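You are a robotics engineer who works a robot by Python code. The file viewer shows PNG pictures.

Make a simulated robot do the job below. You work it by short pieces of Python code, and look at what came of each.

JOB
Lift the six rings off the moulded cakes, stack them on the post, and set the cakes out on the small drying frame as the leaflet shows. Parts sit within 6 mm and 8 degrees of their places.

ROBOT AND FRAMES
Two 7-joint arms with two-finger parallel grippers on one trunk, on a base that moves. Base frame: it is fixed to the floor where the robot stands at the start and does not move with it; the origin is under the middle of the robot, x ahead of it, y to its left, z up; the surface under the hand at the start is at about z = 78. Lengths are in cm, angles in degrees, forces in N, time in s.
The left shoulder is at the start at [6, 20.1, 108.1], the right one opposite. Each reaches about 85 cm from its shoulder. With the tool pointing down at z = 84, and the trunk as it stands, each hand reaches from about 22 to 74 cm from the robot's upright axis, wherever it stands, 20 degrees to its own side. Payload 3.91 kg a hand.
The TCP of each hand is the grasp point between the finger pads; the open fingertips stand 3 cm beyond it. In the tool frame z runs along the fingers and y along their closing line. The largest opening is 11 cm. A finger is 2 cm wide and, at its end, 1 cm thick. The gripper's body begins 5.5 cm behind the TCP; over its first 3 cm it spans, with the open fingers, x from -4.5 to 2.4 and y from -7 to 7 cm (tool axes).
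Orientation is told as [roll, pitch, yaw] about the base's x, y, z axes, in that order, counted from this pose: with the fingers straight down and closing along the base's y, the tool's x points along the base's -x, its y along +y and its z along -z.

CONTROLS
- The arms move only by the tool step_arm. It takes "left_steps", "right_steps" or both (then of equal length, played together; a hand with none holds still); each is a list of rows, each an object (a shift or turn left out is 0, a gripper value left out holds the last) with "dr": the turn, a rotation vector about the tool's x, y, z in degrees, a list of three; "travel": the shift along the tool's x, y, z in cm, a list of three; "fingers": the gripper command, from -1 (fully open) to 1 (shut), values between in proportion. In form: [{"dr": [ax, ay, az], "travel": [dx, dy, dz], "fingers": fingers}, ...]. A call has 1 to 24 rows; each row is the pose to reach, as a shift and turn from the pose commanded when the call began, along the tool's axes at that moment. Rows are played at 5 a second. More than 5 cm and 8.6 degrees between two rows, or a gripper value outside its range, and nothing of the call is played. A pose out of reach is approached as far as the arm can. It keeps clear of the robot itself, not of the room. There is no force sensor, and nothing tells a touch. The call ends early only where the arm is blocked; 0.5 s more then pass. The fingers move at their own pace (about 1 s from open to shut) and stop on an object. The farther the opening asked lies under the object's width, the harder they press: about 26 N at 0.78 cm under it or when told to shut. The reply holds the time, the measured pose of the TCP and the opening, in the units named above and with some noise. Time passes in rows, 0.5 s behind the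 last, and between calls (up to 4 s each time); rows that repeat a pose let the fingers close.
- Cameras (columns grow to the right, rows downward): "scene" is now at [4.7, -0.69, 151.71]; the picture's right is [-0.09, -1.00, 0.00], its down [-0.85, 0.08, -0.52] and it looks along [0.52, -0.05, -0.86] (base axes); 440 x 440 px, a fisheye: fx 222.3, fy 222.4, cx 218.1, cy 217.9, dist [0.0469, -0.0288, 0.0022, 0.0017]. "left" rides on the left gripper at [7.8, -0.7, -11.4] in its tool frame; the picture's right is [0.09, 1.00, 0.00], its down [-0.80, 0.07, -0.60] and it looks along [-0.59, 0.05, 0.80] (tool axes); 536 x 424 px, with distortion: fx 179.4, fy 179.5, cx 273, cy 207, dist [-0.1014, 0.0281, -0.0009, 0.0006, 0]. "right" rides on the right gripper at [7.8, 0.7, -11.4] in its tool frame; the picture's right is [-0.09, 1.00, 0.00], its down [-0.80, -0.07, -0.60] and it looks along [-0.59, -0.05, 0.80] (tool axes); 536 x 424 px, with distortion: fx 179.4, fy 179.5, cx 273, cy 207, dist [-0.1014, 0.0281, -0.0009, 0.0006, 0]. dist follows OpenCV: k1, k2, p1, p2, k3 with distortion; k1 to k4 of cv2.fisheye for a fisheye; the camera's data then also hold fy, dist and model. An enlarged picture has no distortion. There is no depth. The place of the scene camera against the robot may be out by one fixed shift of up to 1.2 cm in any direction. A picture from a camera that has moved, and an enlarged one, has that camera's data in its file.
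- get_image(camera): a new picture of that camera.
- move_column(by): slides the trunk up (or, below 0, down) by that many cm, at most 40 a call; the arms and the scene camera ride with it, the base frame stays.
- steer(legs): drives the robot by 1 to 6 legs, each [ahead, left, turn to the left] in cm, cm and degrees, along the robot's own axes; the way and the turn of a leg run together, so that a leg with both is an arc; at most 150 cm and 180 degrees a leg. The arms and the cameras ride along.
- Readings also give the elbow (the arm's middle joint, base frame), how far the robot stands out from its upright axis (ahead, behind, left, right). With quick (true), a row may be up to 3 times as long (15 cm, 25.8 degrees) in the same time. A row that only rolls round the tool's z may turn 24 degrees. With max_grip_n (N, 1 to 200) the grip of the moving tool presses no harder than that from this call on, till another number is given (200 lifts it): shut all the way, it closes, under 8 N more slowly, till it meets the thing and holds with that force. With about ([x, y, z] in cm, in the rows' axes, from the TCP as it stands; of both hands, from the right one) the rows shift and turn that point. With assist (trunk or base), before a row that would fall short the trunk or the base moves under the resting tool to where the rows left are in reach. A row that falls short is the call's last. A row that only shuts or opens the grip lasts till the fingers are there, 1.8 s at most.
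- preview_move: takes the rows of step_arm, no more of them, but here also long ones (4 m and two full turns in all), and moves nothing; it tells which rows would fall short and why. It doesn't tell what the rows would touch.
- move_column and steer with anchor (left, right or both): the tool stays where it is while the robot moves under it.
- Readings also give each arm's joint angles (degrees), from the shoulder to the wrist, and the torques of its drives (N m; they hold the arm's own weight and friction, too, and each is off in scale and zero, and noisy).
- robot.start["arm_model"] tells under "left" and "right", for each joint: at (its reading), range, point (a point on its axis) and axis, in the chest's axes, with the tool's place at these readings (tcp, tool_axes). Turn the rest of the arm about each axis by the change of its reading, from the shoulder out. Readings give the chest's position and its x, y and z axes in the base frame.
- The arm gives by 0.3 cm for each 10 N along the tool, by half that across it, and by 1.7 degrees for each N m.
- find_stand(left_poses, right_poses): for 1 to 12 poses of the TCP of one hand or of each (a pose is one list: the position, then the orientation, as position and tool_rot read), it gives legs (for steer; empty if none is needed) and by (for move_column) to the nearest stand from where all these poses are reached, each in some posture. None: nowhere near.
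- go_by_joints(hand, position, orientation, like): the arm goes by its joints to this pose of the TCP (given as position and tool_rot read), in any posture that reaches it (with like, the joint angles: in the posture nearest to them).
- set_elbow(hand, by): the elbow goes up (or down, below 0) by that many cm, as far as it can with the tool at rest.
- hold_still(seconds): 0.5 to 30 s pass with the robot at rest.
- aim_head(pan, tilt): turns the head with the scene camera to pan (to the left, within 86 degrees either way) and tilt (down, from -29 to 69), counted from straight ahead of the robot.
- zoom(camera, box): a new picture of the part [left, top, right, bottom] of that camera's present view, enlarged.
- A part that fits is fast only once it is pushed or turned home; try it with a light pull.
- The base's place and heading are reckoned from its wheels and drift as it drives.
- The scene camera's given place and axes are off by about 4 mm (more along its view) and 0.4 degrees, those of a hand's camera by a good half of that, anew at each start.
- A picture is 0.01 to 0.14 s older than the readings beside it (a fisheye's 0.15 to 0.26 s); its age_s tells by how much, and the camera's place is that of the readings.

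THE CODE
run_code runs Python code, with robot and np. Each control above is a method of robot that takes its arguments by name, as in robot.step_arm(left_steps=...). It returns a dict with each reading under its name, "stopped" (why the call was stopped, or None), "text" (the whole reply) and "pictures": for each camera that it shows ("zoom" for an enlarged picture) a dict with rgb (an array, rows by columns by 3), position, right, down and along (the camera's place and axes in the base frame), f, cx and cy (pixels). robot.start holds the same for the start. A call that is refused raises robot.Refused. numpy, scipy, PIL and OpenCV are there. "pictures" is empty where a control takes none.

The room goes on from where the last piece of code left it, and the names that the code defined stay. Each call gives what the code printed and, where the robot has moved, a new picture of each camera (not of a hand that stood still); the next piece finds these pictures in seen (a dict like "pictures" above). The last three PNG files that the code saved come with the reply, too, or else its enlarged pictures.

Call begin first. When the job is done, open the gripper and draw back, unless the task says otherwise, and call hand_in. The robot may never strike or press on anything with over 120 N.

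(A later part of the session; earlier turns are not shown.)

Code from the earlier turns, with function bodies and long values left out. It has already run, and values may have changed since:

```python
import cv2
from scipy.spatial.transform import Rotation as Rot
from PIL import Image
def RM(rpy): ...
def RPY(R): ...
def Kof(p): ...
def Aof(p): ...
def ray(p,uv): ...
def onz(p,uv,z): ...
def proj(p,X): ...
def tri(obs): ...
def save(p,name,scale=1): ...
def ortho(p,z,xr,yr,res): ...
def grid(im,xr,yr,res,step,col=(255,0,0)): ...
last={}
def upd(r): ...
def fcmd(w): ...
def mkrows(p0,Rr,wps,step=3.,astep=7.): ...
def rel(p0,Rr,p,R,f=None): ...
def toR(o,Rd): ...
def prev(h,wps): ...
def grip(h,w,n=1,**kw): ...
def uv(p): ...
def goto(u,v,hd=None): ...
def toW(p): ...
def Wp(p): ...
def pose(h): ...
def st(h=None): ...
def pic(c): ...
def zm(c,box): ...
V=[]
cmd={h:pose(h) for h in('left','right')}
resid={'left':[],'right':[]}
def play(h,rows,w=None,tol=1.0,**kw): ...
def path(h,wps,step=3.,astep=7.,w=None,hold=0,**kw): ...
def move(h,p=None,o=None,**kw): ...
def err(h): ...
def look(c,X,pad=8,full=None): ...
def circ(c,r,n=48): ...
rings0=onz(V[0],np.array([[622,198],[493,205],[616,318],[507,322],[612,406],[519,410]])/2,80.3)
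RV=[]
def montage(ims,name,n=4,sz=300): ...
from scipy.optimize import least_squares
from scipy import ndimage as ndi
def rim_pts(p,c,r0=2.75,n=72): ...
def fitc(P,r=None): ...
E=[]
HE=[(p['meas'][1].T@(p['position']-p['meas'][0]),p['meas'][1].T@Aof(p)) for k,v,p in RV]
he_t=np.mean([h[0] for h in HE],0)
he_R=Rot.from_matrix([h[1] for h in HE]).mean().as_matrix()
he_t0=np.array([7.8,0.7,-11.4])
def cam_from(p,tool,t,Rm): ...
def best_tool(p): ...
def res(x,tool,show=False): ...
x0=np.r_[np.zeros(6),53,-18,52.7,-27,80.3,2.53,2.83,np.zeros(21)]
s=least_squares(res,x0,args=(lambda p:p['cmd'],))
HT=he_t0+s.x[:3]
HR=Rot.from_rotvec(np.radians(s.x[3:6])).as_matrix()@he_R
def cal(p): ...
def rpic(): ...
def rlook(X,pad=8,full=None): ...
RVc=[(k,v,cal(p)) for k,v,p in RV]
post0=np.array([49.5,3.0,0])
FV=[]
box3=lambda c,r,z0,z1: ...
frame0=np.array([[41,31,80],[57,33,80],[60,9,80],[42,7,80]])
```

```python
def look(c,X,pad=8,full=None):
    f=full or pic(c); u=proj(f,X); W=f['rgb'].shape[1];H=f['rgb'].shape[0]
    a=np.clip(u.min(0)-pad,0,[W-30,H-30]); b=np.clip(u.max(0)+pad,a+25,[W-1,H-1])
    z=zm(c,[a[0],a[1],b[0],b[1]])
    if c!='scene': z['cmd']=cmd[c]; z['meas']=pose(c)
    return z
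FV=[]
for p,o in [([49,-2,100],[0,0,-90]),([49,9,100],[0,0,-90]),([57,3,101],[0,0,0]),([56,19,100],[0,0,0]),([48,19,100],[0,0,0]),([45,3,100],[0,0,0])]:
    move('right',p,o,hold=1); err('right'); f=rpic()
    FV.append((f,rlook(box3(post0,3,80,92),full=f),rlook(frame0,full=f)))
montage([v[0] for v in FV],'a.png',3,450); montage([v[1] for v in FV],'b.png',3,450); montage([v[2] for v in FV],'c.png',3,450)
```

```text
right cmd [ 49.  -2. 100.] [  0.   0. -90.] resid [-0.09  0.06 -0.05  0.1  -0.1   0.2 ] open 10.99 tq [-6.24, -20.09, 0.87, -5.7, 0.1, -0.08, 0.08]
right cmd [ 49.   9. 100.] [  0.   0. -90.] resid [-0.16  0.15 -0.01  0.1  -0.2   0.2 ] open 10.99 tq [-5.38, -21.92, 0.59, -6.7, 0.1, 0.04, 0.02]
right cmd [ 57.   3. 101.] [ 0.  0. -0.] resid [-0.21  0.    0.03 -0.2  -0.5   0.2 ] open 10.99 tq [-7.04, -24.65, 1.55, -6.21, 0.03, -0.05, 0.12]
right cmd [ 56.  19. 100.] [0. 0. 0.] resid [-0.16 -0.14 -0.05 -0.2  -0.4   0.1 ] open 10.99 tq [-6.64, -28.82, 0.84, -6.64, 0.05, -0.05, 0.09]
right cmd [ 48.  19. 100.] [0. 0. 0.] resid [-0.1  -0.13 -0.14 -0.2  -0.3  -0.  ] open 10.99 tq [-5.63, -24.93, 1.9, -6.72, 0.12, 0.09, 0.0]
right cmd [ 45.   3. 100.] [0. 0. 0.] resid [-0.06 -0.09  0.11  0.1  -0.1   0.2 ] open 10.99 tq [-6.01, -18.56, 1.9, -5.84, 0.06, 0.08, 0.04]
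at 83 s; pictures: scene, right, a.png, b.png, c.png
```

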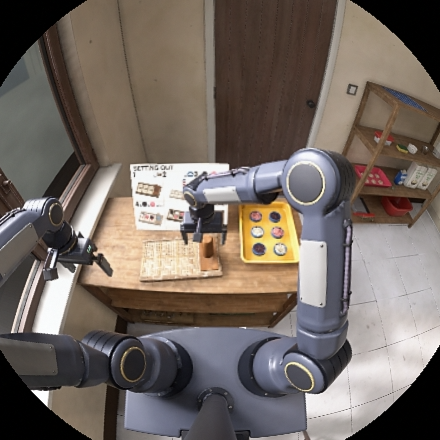

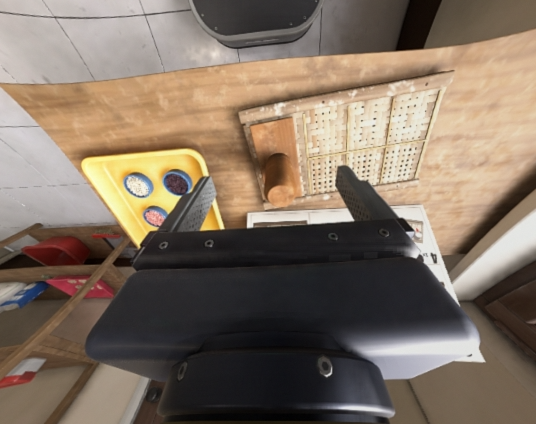

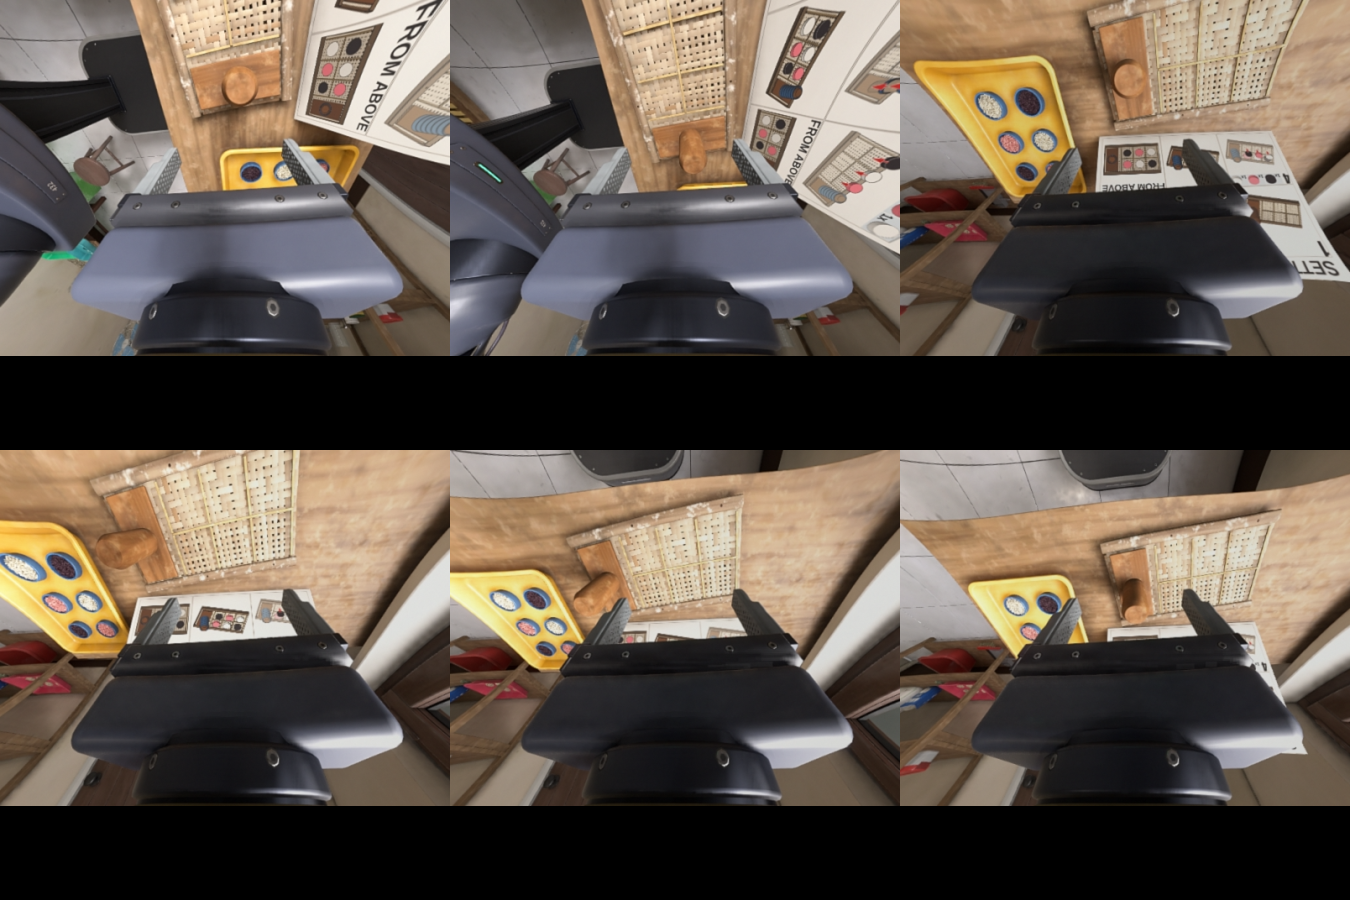

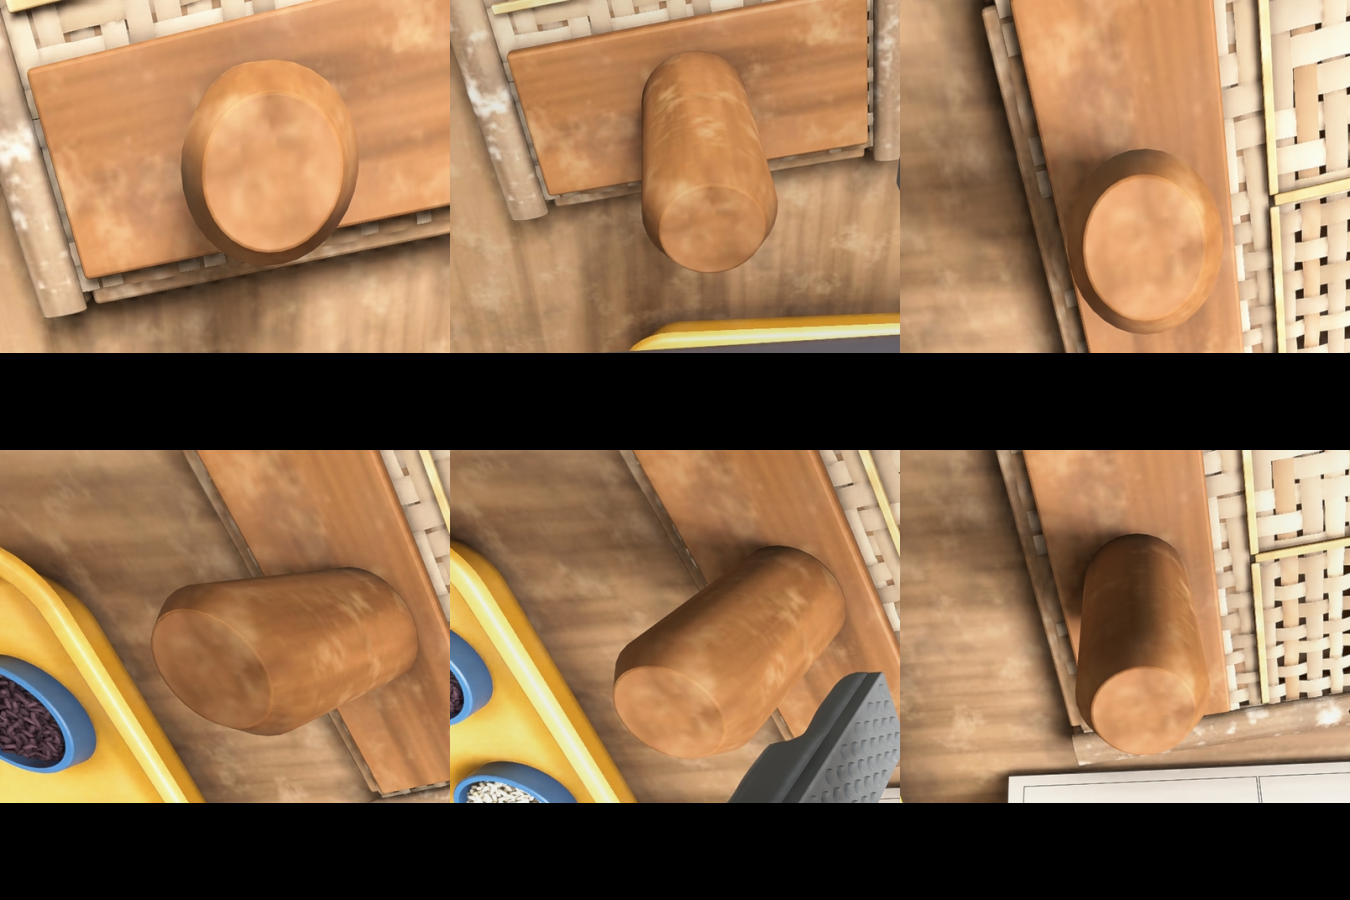

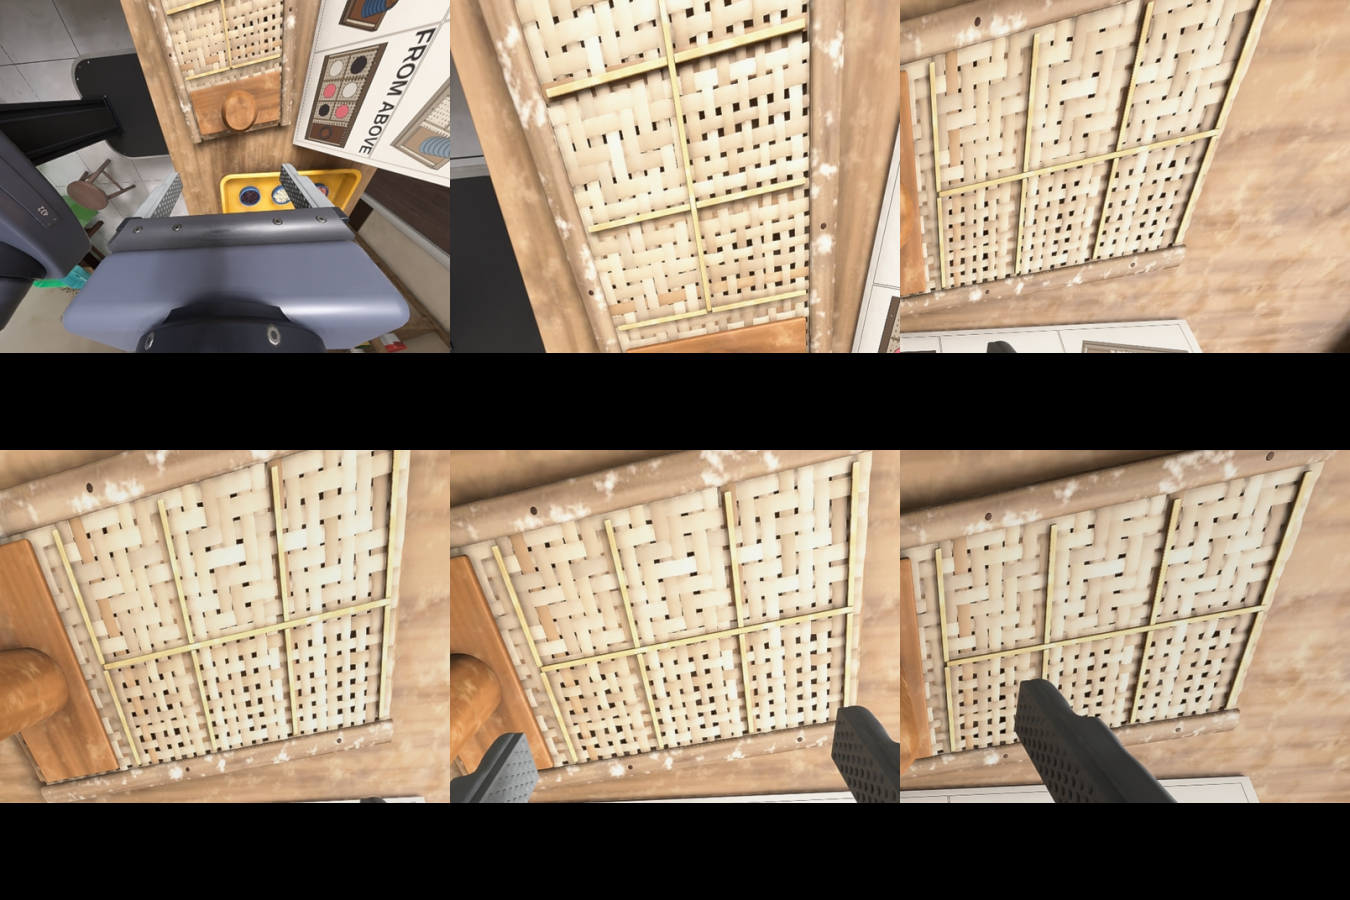

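```python
def mp(i,u,v,n=3,sz=450,W=536): return [(u-(i%n)*sz+0.5)*W/sz-0.5,(v-(i//n)*sz+0.5)*W/sz-0.5]
def T(views,lst): return tri([(views[i],mp(i,u,v)) for i,u,v in lst])
PV=[v[1] for v in FV]; GV=[v[2] for v in FV]
top,e=T(PV,[(0,272,171),(1,712,229),(2,1144,247),(3,212,668),(4,669,712),(5,1144,710)]); print('post top',top,e)
print('plate corner',T(PV,[(0,29,69),(1,509,52)]),T(PV,[(0,86,277),(1,550,195)]), T(PV,[(3,381,793),(5,1082,727),(1,867,143)]))
for nm,l in dict(c0=[(1,710,310),(2,938,195),(3,105,667),(4,541,669),(5,946,664)],c1=[(1,693,205),(2,1026,175),(3,192,646),(4,639,652),(5,1047,646)],c2=[(1,672,59),(2,1120,154),(3,286,624),(4,742,631),(5,1151,628)],c3=[(2,1217,132),(3,390,601),(4,852,609),(5,1265,607)],
   n0=[(1,620,329),(2,932,63),(3,55,531),(4,495,546),(5,938,549)],n1=[(1,590,230),(2,1036,35),(3,161,501),(4,608,521),(5,1053,525)],n2=[(3,275,467),(4,728,493),(5,1176,500)],n3=[(4,856,463),(5,1310,473)],f0=[(2,944,286),(3,139,766),(4,576,763),(5,953,751)]).items():
    print(nm,*T(GV,l))
def overlay(p,curves,scale=1,col=(0,255,0)):
    im=cv2.resize(p['rgb'],None,fx=scale,fy=scale,interpolation=cv2.INTER_CUBIC) if scale!=1 else p['rgb'].copy()
    for X in curves:
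        for u in (proj(p,X)+0.5)*scale-0.5:
            if np.all(np.abs(u)<5000): cv2.circle(im,(int(round(u[0]*8)),int(round(u[1]*8))),8,col,-1,cv2.LINE_AA,3)
    return im
montage([overlay(p,[circ(top,1.6),circ(top-[0,0,1.3],2.2),circ([top[0],top[1],80.6],2.2)]) for p in PV],'a.png',3,536)
```

```text
post top [50.68  3.36 91.02] [0.03, 0.15, 0.06, 0.11, 0.02, 0.14]
plate corner (array([42.83,  6.04, 80.4 ]), [0.06, 0.06]) (array([43.55, -0.94, 80.8 ]), [0.05, 0.05]) (array([58.93,  0.07, 79.55]), [0.09, 0.05, 0.13])
c0 [50.2   8.76 79.84] [0.21, 0.05, 0.19, 0.0, 0.07]
c1 [49.42 15.96 80.14] [0.22, 0.07, 0.14, 0.11, 0.09]
c2 [48.69 23.1  80.16] [0.29, 0.18, 0.15, 0.1, 0.08]
c3 [47.95 30.6  79.86] [0.08, 0.1, 0.05, 0.02]
n0 [42.47  7.99 80.01] [0.3, 0.03, 0.14, 0.07, 0.08]
n1 [41.74 15.15 79.89] [0.28, 0.04, 0.18, 0.06, 0.03]
n2 [40.95 22.42 79.88] [0.14, 0.05, 0.1]
n3 [40.25 29.54 80.08] [0.02, 0.02]
f0 [57.94  9.63 79.99] [0.09, 0.06, 0.1, 0.07]
at 83 s; pictures: a.png
```

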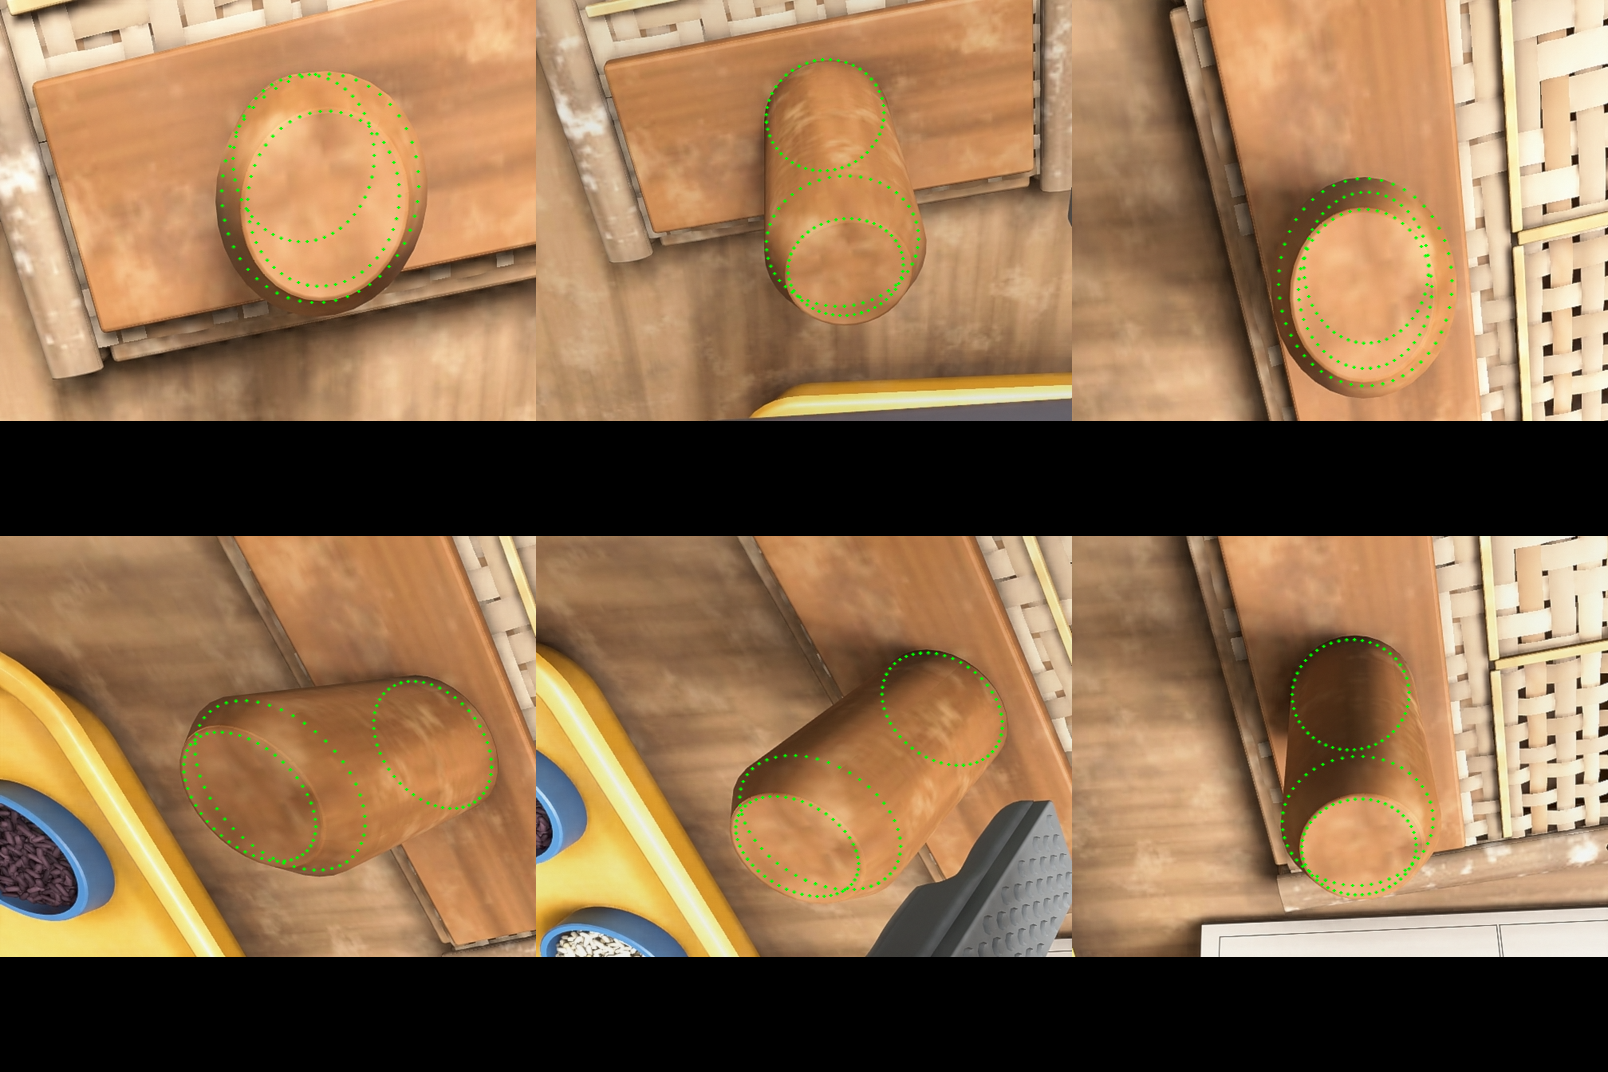

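```python
def tiltR(th,yaw=0): return Rot.from_euler('z',yaw,degrees=True).as_matrix()@Rot.from_euler('x',th,degrees=True).as_matrix()@RM([0,0,-90])
prev('right',[([50,-22,100],[0,0,-90]),([53.2,-20,90],tiltR(38)),([53.2,-20,81.5],tiltR(38)),([53.2,-20,96],tiltR(38)),([50.7,2,96],tiltR(38)),([50.7,2,83.5],tiltR(38)),([50.7,2,96],tiltR(38)),([62,-20,90],tiltR(38)),([62,-20,81],tiltR(38)),([71,-20,81],tiltR(38)),([71,-27,81.7],[0,0,0])])
path('right',[([50,-22,100],[0,0,-90]),([53.2,-20,90],tiltR(38))],w=7,hold=2); err('right'); st('right')
f=rpic(); g=zm('scene',[235,185,325,275]); save(g,'b.png',2)
c0=np.array([53.25,-18.22,80.14]); c1=np.array([52.99,-27.26,80.14])
montage([overlay(p,[circ([c0,c1][k],2.83,24),circ([c0,c1][k]-[0,0,1.7],2.83,24)]) for k,v,p in RVc if v in(2,6)],'a.png',2,536)
save(f,'c.png',2)
```

```text
right hand would fall short: row 10, 11 (row 10: joint 4 at its end (1 is at the shoulder); short by 3.5 cm and 0.0 degrees; no clear posture reaches the last pose from here; it does with the base 10.0 cm ahead and 0.0 to the left; it does with the tool turned by [5.0, 30.0, 0.0] degrees about the base axes; with assist the robot looks for a place from which the rows are in reach)
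right cmd [ 53.2 -20.   90. ] [  0.  38. -90.] resid [ 0.01 -0.35 -0.09  0.1  -0.08  0.04] open 7.01 tq [-6.7, -23.55, 2.68, -3.8, 0.51, 0.25, 0.06]
right [ 53.21 -20.35  89.91] [  0.1  38.1 -89.9] open 7.01 j [20.7, 55.7, 5.6, 79.9, 16.3, 51.2, 61.6] elb [ 31.71 -35.72 128.66]
t 87.8 base [117.49, -20.07, 169.8] chest [117.77, -20.0, 114.1] stopped None
at 88 s; pictures: scene, right, b.png, a.png, c.png
```

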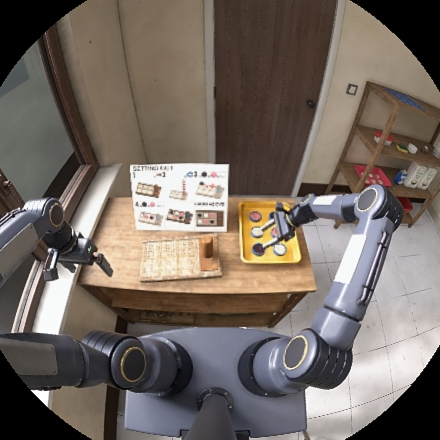

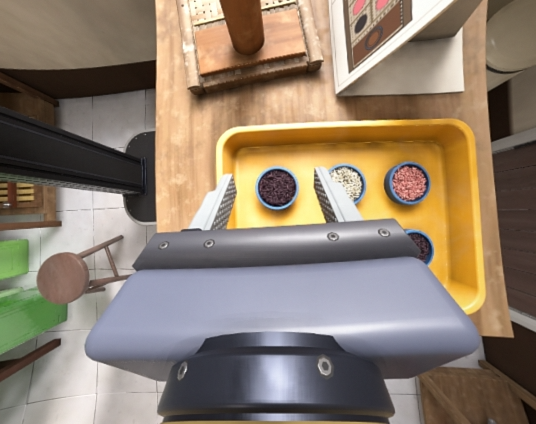

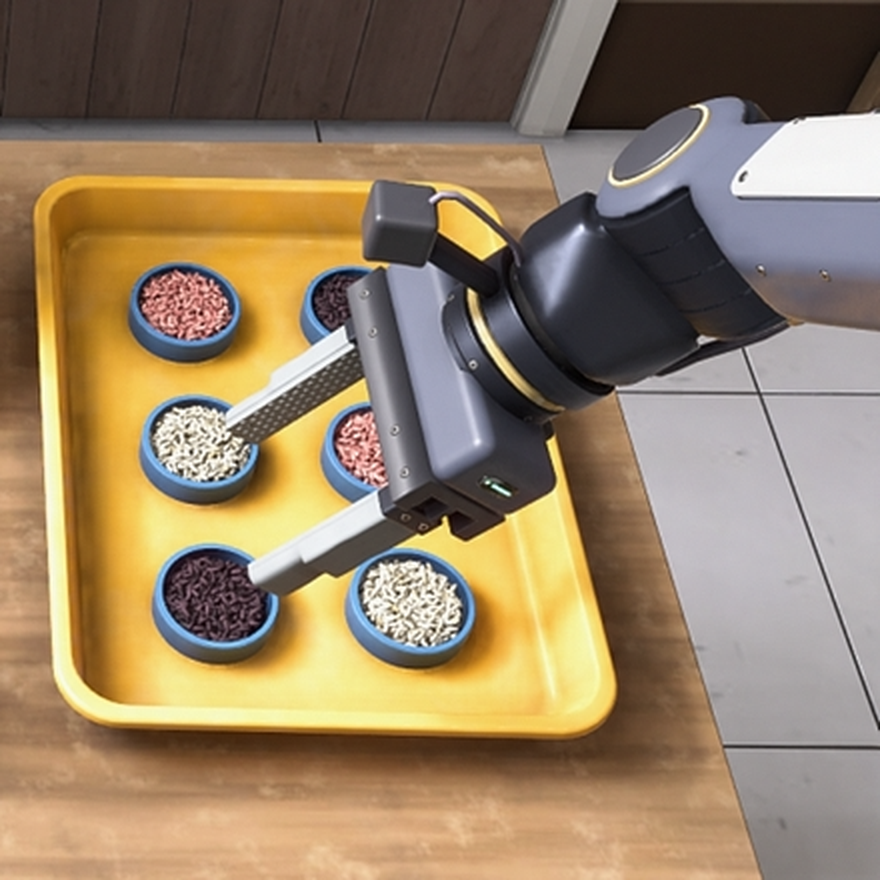

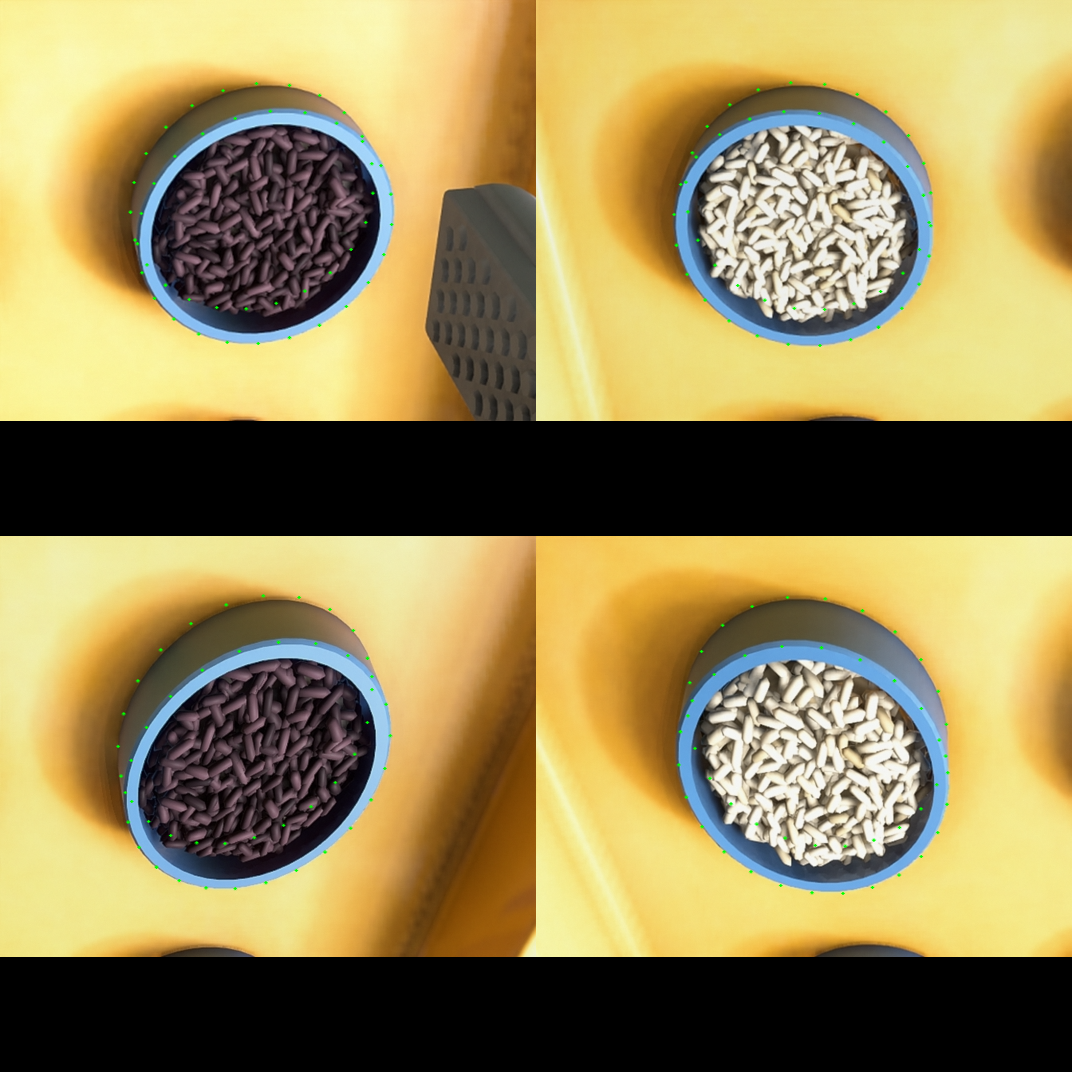

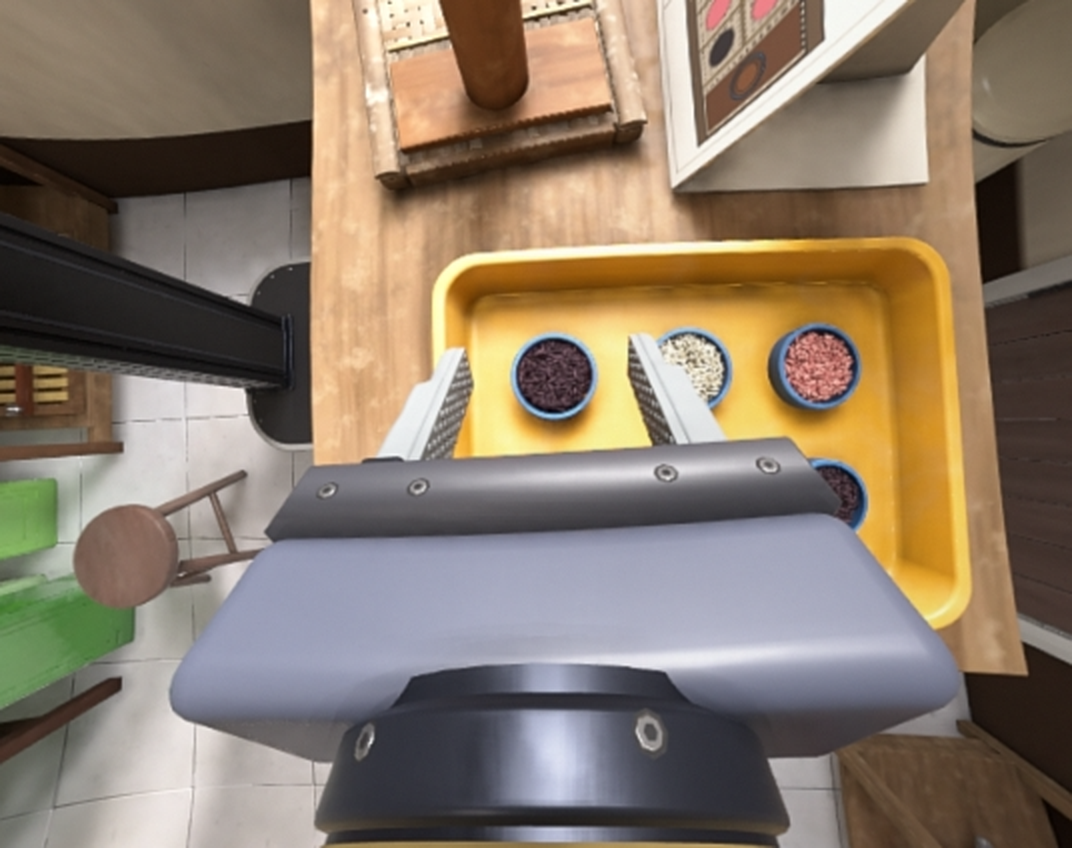

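```python
p=rlook(circ(c0,3.6)); o,i=rim_pts(p,c0); print('ring0 from here',fitc(onz(p,i,80.14)))
print('table edge',onz(f,np.array([[312,100],[313,440]])/2,78.1))
move('right',[48,-22,106],[0,0,-45])
upd(robot.move_column(by=-8)); upd(robot.steer(legs=[[4,0,0]])); st()
cmd['right']=pose('right'); cmd['left']=pose('left'); resid['right']=[]
for p_,o_ in [([55,-22,98],[0,0,-20]),([60,-24,96],[0,0,0]),([64,-22,94],[0,0,0]),([58,-20,92],[0,0,0]),([54,-24,93],[0,0,-30])]:
    move('right',p_,o_,hold=1); err('right')
print(np.mean(resid['right'],0))
prev('right',[([71,-19,90],tiltR(38)),([71,-20,81],tiltR(38)),([71,-20,90],tiltR(38)),([70.3,-27.7,81.7],[0,0,0]),([60,-10,100],[0,0,0]),([52,28,95],[0,0,0]),([52,28,83],[0,0,0])])
```

```text
ring0 from here (array([ 53.26, -17.82,   2.55]), np.float64(0.002755671990092745))
table edge [[ 34.8    6.93  78.1 ]
 [ 34.45 -21.07  78.1 ]]
left [ 30.85  32.95 104.  ] [0. 0. 0.] open 11.0 j [-5.7, -12.9, -17.5, 123.1, -25.7, 67.1, -1.9] elb [  1.8   32.46 136.75]
right [ 51.75 -22.11  97.92] [ -0.1  -0.1 -44.8] open 7.01 j [-5.8, 28.8, -3.2, 95.0, -21.7, 59.1, 59.5] elb [ 25.87 -28.78 133.98]
t 93.0 base [113.82, -19.27, 169.8] chest [113.97, -19.38, 106.03] stopped None
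right cmd [ 55. -22.  98.] [  0.   0. -20.] resid [ 0.12  0.08 -0.03 -0.01 -0.32 -0.1 ] open 7.01 tq [-6.0, -17.79, 1.83, -6.4, 0.07, 0.11, 0.12]
right cmd [ 60. -24.  96.] [-0.  0.  0.] resid [ 0.25 -0.11 -0.08  0.1   0.1  -0.1 ] open 7.01 tq [-6.54, -22.16, 2.11, -5.72, -0.03, -0.01, 0.1]
right cmd [ 64. -22.  94.] [0. 0. 0.] resid [ 0.08 -0.12  0.07  0.    0.1  -0.2 ] open 7.01 tq [-7.35, -24.05, 1.99, -6.1, 0.0, -0.02, 0.13]
right cmd [ 58. -20.  92.] [0. 0. 0.] resid [-0.09  0.02 -0.17 -0.1   0.   -0.2 ] open 7.01 tq [-6.19, -19.84, 2.11, -6.12, 0.11, 0.1, 0.01]
right cmd [ 54. -24.  93.] [  0.   0. -30.] resid [ 0.02 -0.08 -0.12  0.09 -0.05 -0.1 ] open 7.01 tq [-6.23, -17.24, 1.43, -6.01, 0.14, 0.08, 0.08]
[ 0.08 -0.04 -0.07  0.02 -0.03 -0.14]
every row is in reach
at 99 s; pictures: scene, right, left, 136_zoom.png
```

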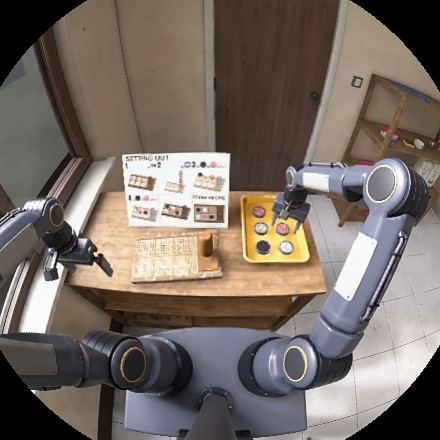

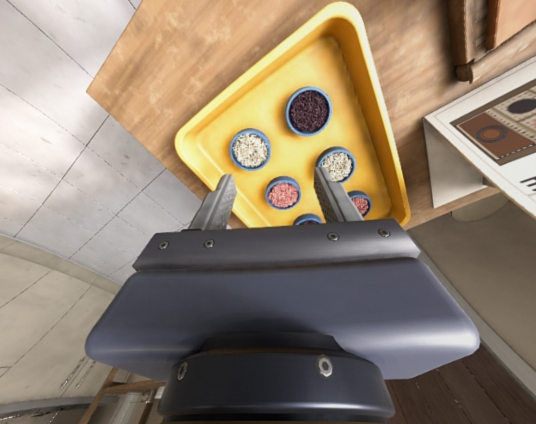

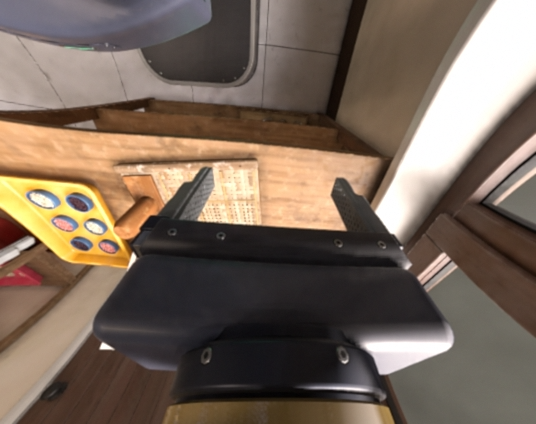

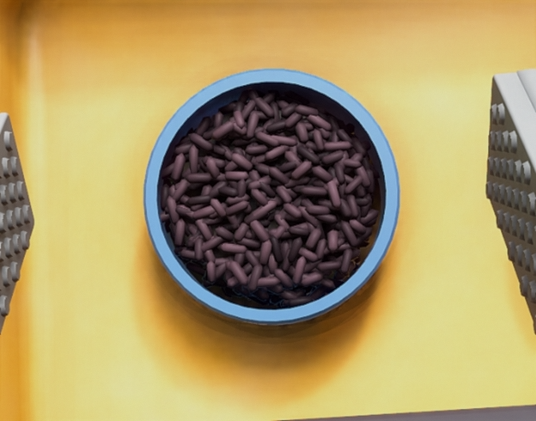

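```python
m=np.mean(resid['right'],0); cmd['right']=(cmd['right'][0]+m[:3],Rot.from_rotvec(np.radians(m[3:])).as_matrix()@cmd['right'][1])
def tool2w(X,T=None):
    T=T or cmd['right']; return T[0]+np.array(X,float).reshape(-1,3)@T[1].T
def seg(a,b,n=12): return np.linspace(a,b,n)
def finger_curves(w,T=None):
    C=[]
    for s_ in(-1,1):
        y=s_*w/2
        C+= [tool2w(seg([1,y,3],[1,y,-1],9),T),tool2w(seg([-1,y,3],[1,y,3],5),T),tool2w(seg([-1,y,3],[-1,y,-1],9),T),tool2w(seg([1,y,3],[1,y+s_,3],3),T)]
    return C
def meas_ring(c,full=None,z=None):
    p=rlook(circ(c,3.6),full=full); z=c[2] if z is None else z
    for it in range(2):
        o,i=rim_pts(p,c); x,e=fitc(onz(p,i,z)); c=np.r_[x[:2],z]
    return c,x[2],len(i),p
move('right',[53.2,-20,88],tiltR(38),hold=2); err('right')
f=rpic(); z=rlook(np.vstack(finger_curves(7.0)),pad=12,full=f)
Image.fromarray(overlay(z,finger_curves(last['right_opening']),2.5,(255,0,0))).save('a.png')
c,r_,n,p=meas_ring(c0,f); print(c,r_,n)
print('rim',tri([(f,[0,0]),(f,[1,1])]) if 0 else '')
save(f,'b.png',2)
```

```text
right cmd [ 53.2 -20.   88. ] [  0.  38. -90.] resid [-0.02 -0.08 -0.12 -0.    0.    0.2 ] open 7.01 tq [-5.83, -21.16, 2.46, -4.14, 0.43, 0.37, -0.01]
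[ 53.24 -18.09  80.14] 2.5293492283882464 72
rim
at 101 s; pictures: scene, right, a.png, b.png
```

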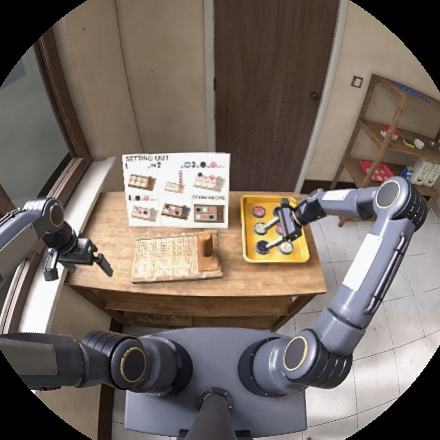

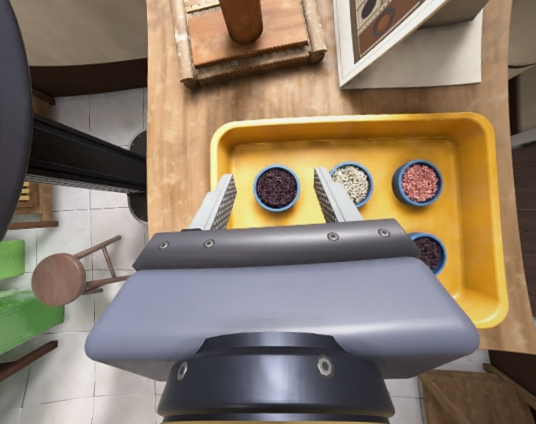

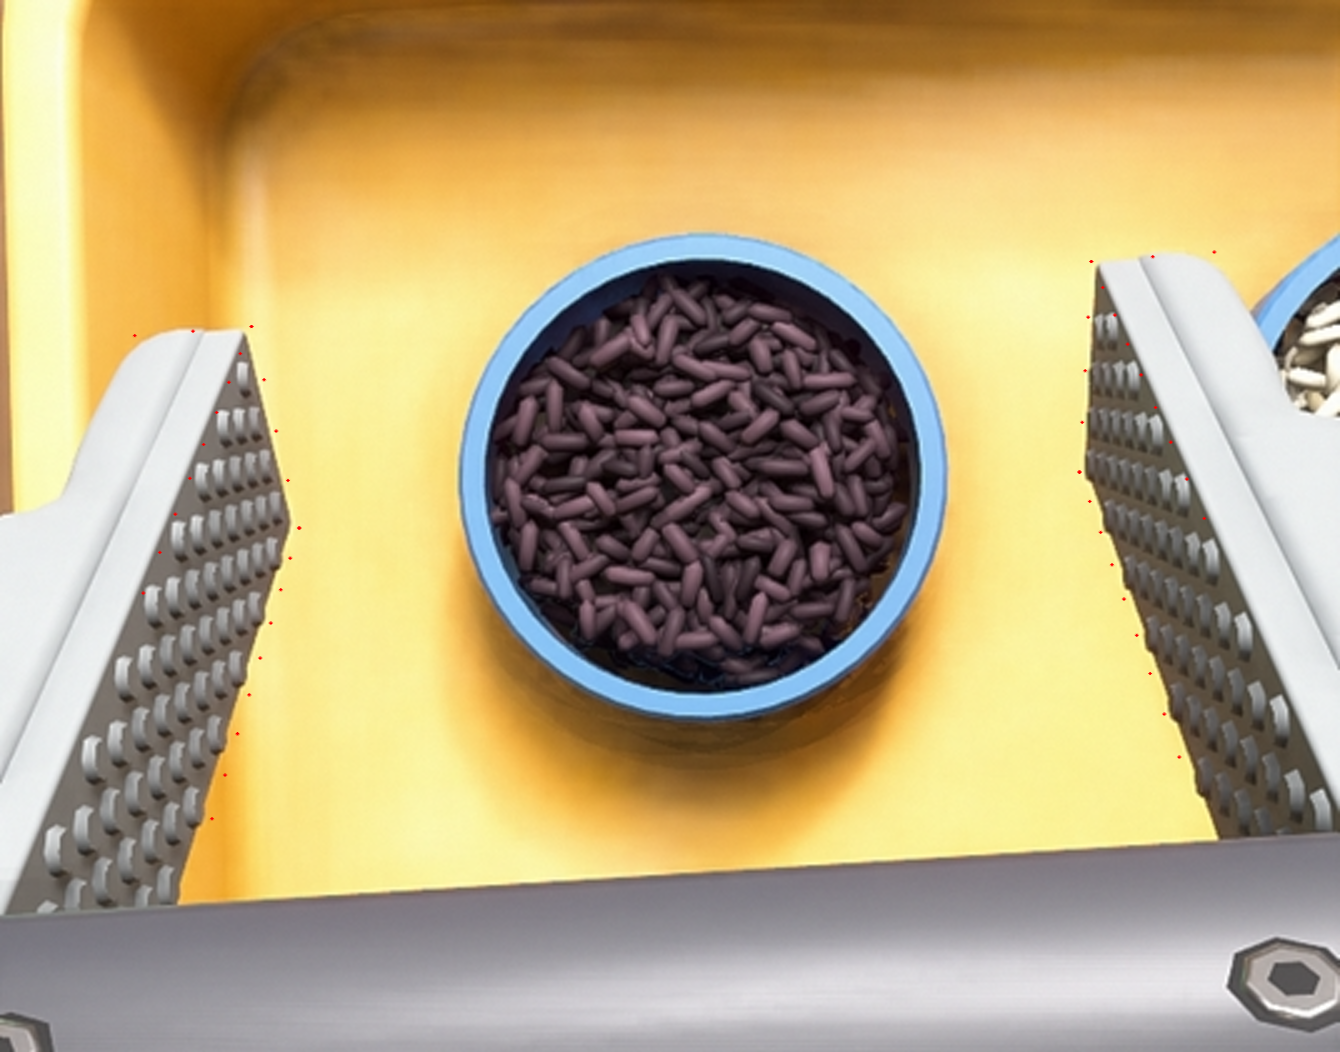

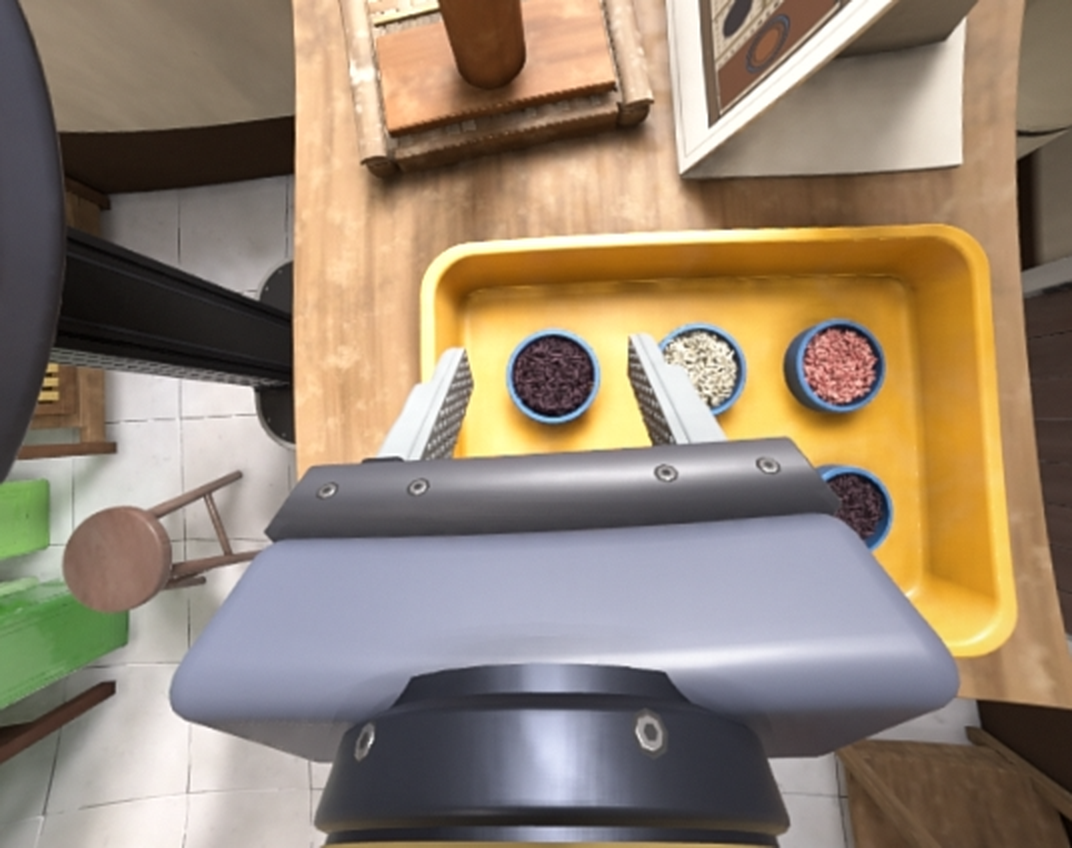

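```python
pA=p; fA=f
move('right',[53.24,-20.1,84.5],hold=2); err('right')
f=rpic(); c,r_,n,pB=meas_ring(c0,f); print(c,r_,n)
for z in(79.8,80.0,80.14,80.3):
    print(z,[fitc(onz(q,rim_pts(q,c)[1],z))[0].round(3).tolist() for q in(pA,pB)])
V0=dict(V[0]); 
xr,yr=(42,82),(-40,-6)
def yel(im): 
    h=cv2.cvtColor(im,cv2.COLOR_RGB2HSV); return im
ims=[]
for z in(81,82,83):
    ims.append((0.5*ortho(FV[5][0],z,xr,yr,0.1)+0.5*ortho(fA,z,xr,yr,0.1)).astype(np.uint8))
for z in(81,82,83):
    ims.append((0.5*ortho(FV[2][0],z,xr,yr,0.1)+0.5*ortho(V0,z,xr,yr,0.1)).astype(np.uint8))
montage(ims,'a.png',3,450)
```

```text
right cmd [ 53.24 -20.1   84.5 ] [  0.  38. -90.] resid [ 0.16 -0.02  0.14  0.   -0.08  0.24] open 7.01 tq [-6.41, -21.79, 2.4, -3.5, 0.4, 0.27, 0.08]
[ 53.06 -18.18  80.14] 2.5153360095426067 72
79.8 [[53.229, -18.042, 2.571], [53.044, -18.126, 2.563]]
80.0 [[53.234, -18.069, 2.547], [53.052, -18.157, 2.535]]
80.14 [[53.238, -18.087, 2.53], [53.058, -18.18, 2.515]]
80.3 [[53.242, -18.108, 2.512], [53.065, -18.205, 2.493]]
at 102 s; pictures: scene, right, a.png
```

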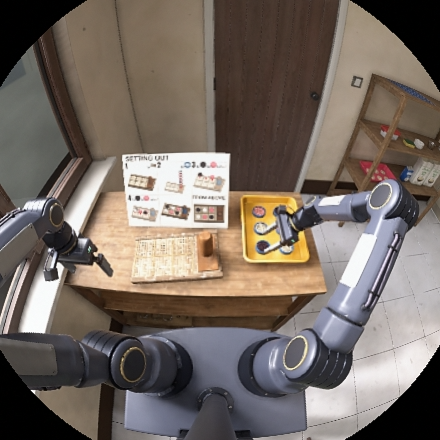

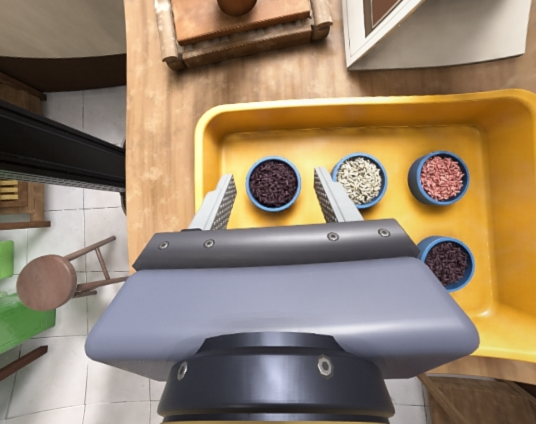

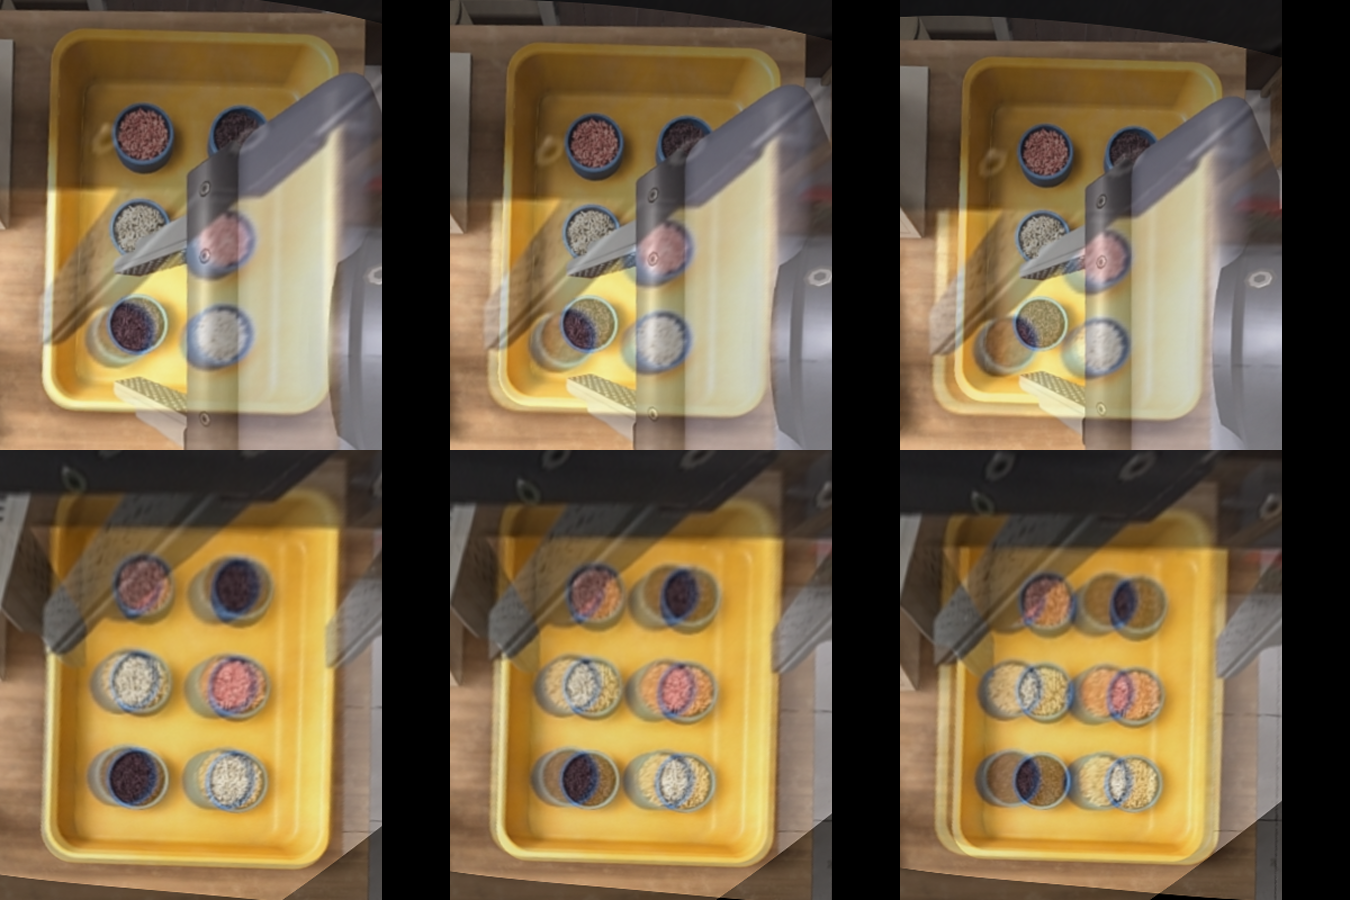

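```python
RIN=2.535; RH=1.65; TR=tiltR(40); GOFF=np.array([0,-1.35,1.58])   # TCP minus centre of ring top
def ring3d(c,full=None):
    p=rlook(circ(c,3.6),full=full); c=np.array(c,float)
    for it in range(3):
        o,i=rim_pts(p,c)
        s=least_squares(lambda x:np.linalg.norm(onz(p,i,x[2])[:,:2]-x[:2],axis=1)-RIN,c,loss='soft_l1',f_scale=0.01); c=s.x
    return c,len(i),float(np.median(abs(s.fun))),p
def approach_ring(c):
    move('right',np.r_[(c+GOFF)[:2],84.3],TR,w=7.0,hold=1)
    c,n,e,p=ring3d(c); print('above',c,n,round(e,3)); assert n>50 and e<0.02 and abs(c[2]-80.1)<0.5
    move('right',c+GOFF+[0,0,0.1],TR,step=0.9,hold=1)
    c,n,e,p=ring3d(c); d=c+GOFF-cmd['right'][0]; print('down',c,n,round(e,3),'off',d)
    assert np.abs(d).max()<0.5
    if np.abs(d).max()>0.07:
        move('right',c+GOFF,TR,hold=1); c,n,e,p=ring3d(c); print('again',c,n,round(e,3),'off',c+GOFF-cmd['right'][0])
    err('right'); return c,p
c,p=approach_ring(np.array([53.1,-18.15,80.1])); save(p,'a.png',1.5)
save(look('scene',box3(c*[1,1,0],7,78,88)),'b.png',2)
```

```text
above [ 53.21 -18.2   79.97] 72 0.005
down [ 53.1  -18.19  79.93] 72 0.003 off [-0.11  0.01 -0.14]
again [ 53.15 -18.15  79.98] 72 0.004 off [0.06 0.03 0.05]
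right cmd [ 53.1  -19.54  81.51] [  0.  40. -90.] resid [ 0.06  0.07  0.09 -0.    0.15  0.23] open 7.01 tq [-5.91, -21.23, 2.66, -3.09, 0.5, 0.33, 0.0]
at 104 s; pictures: scene, right, a.png, b.png
```

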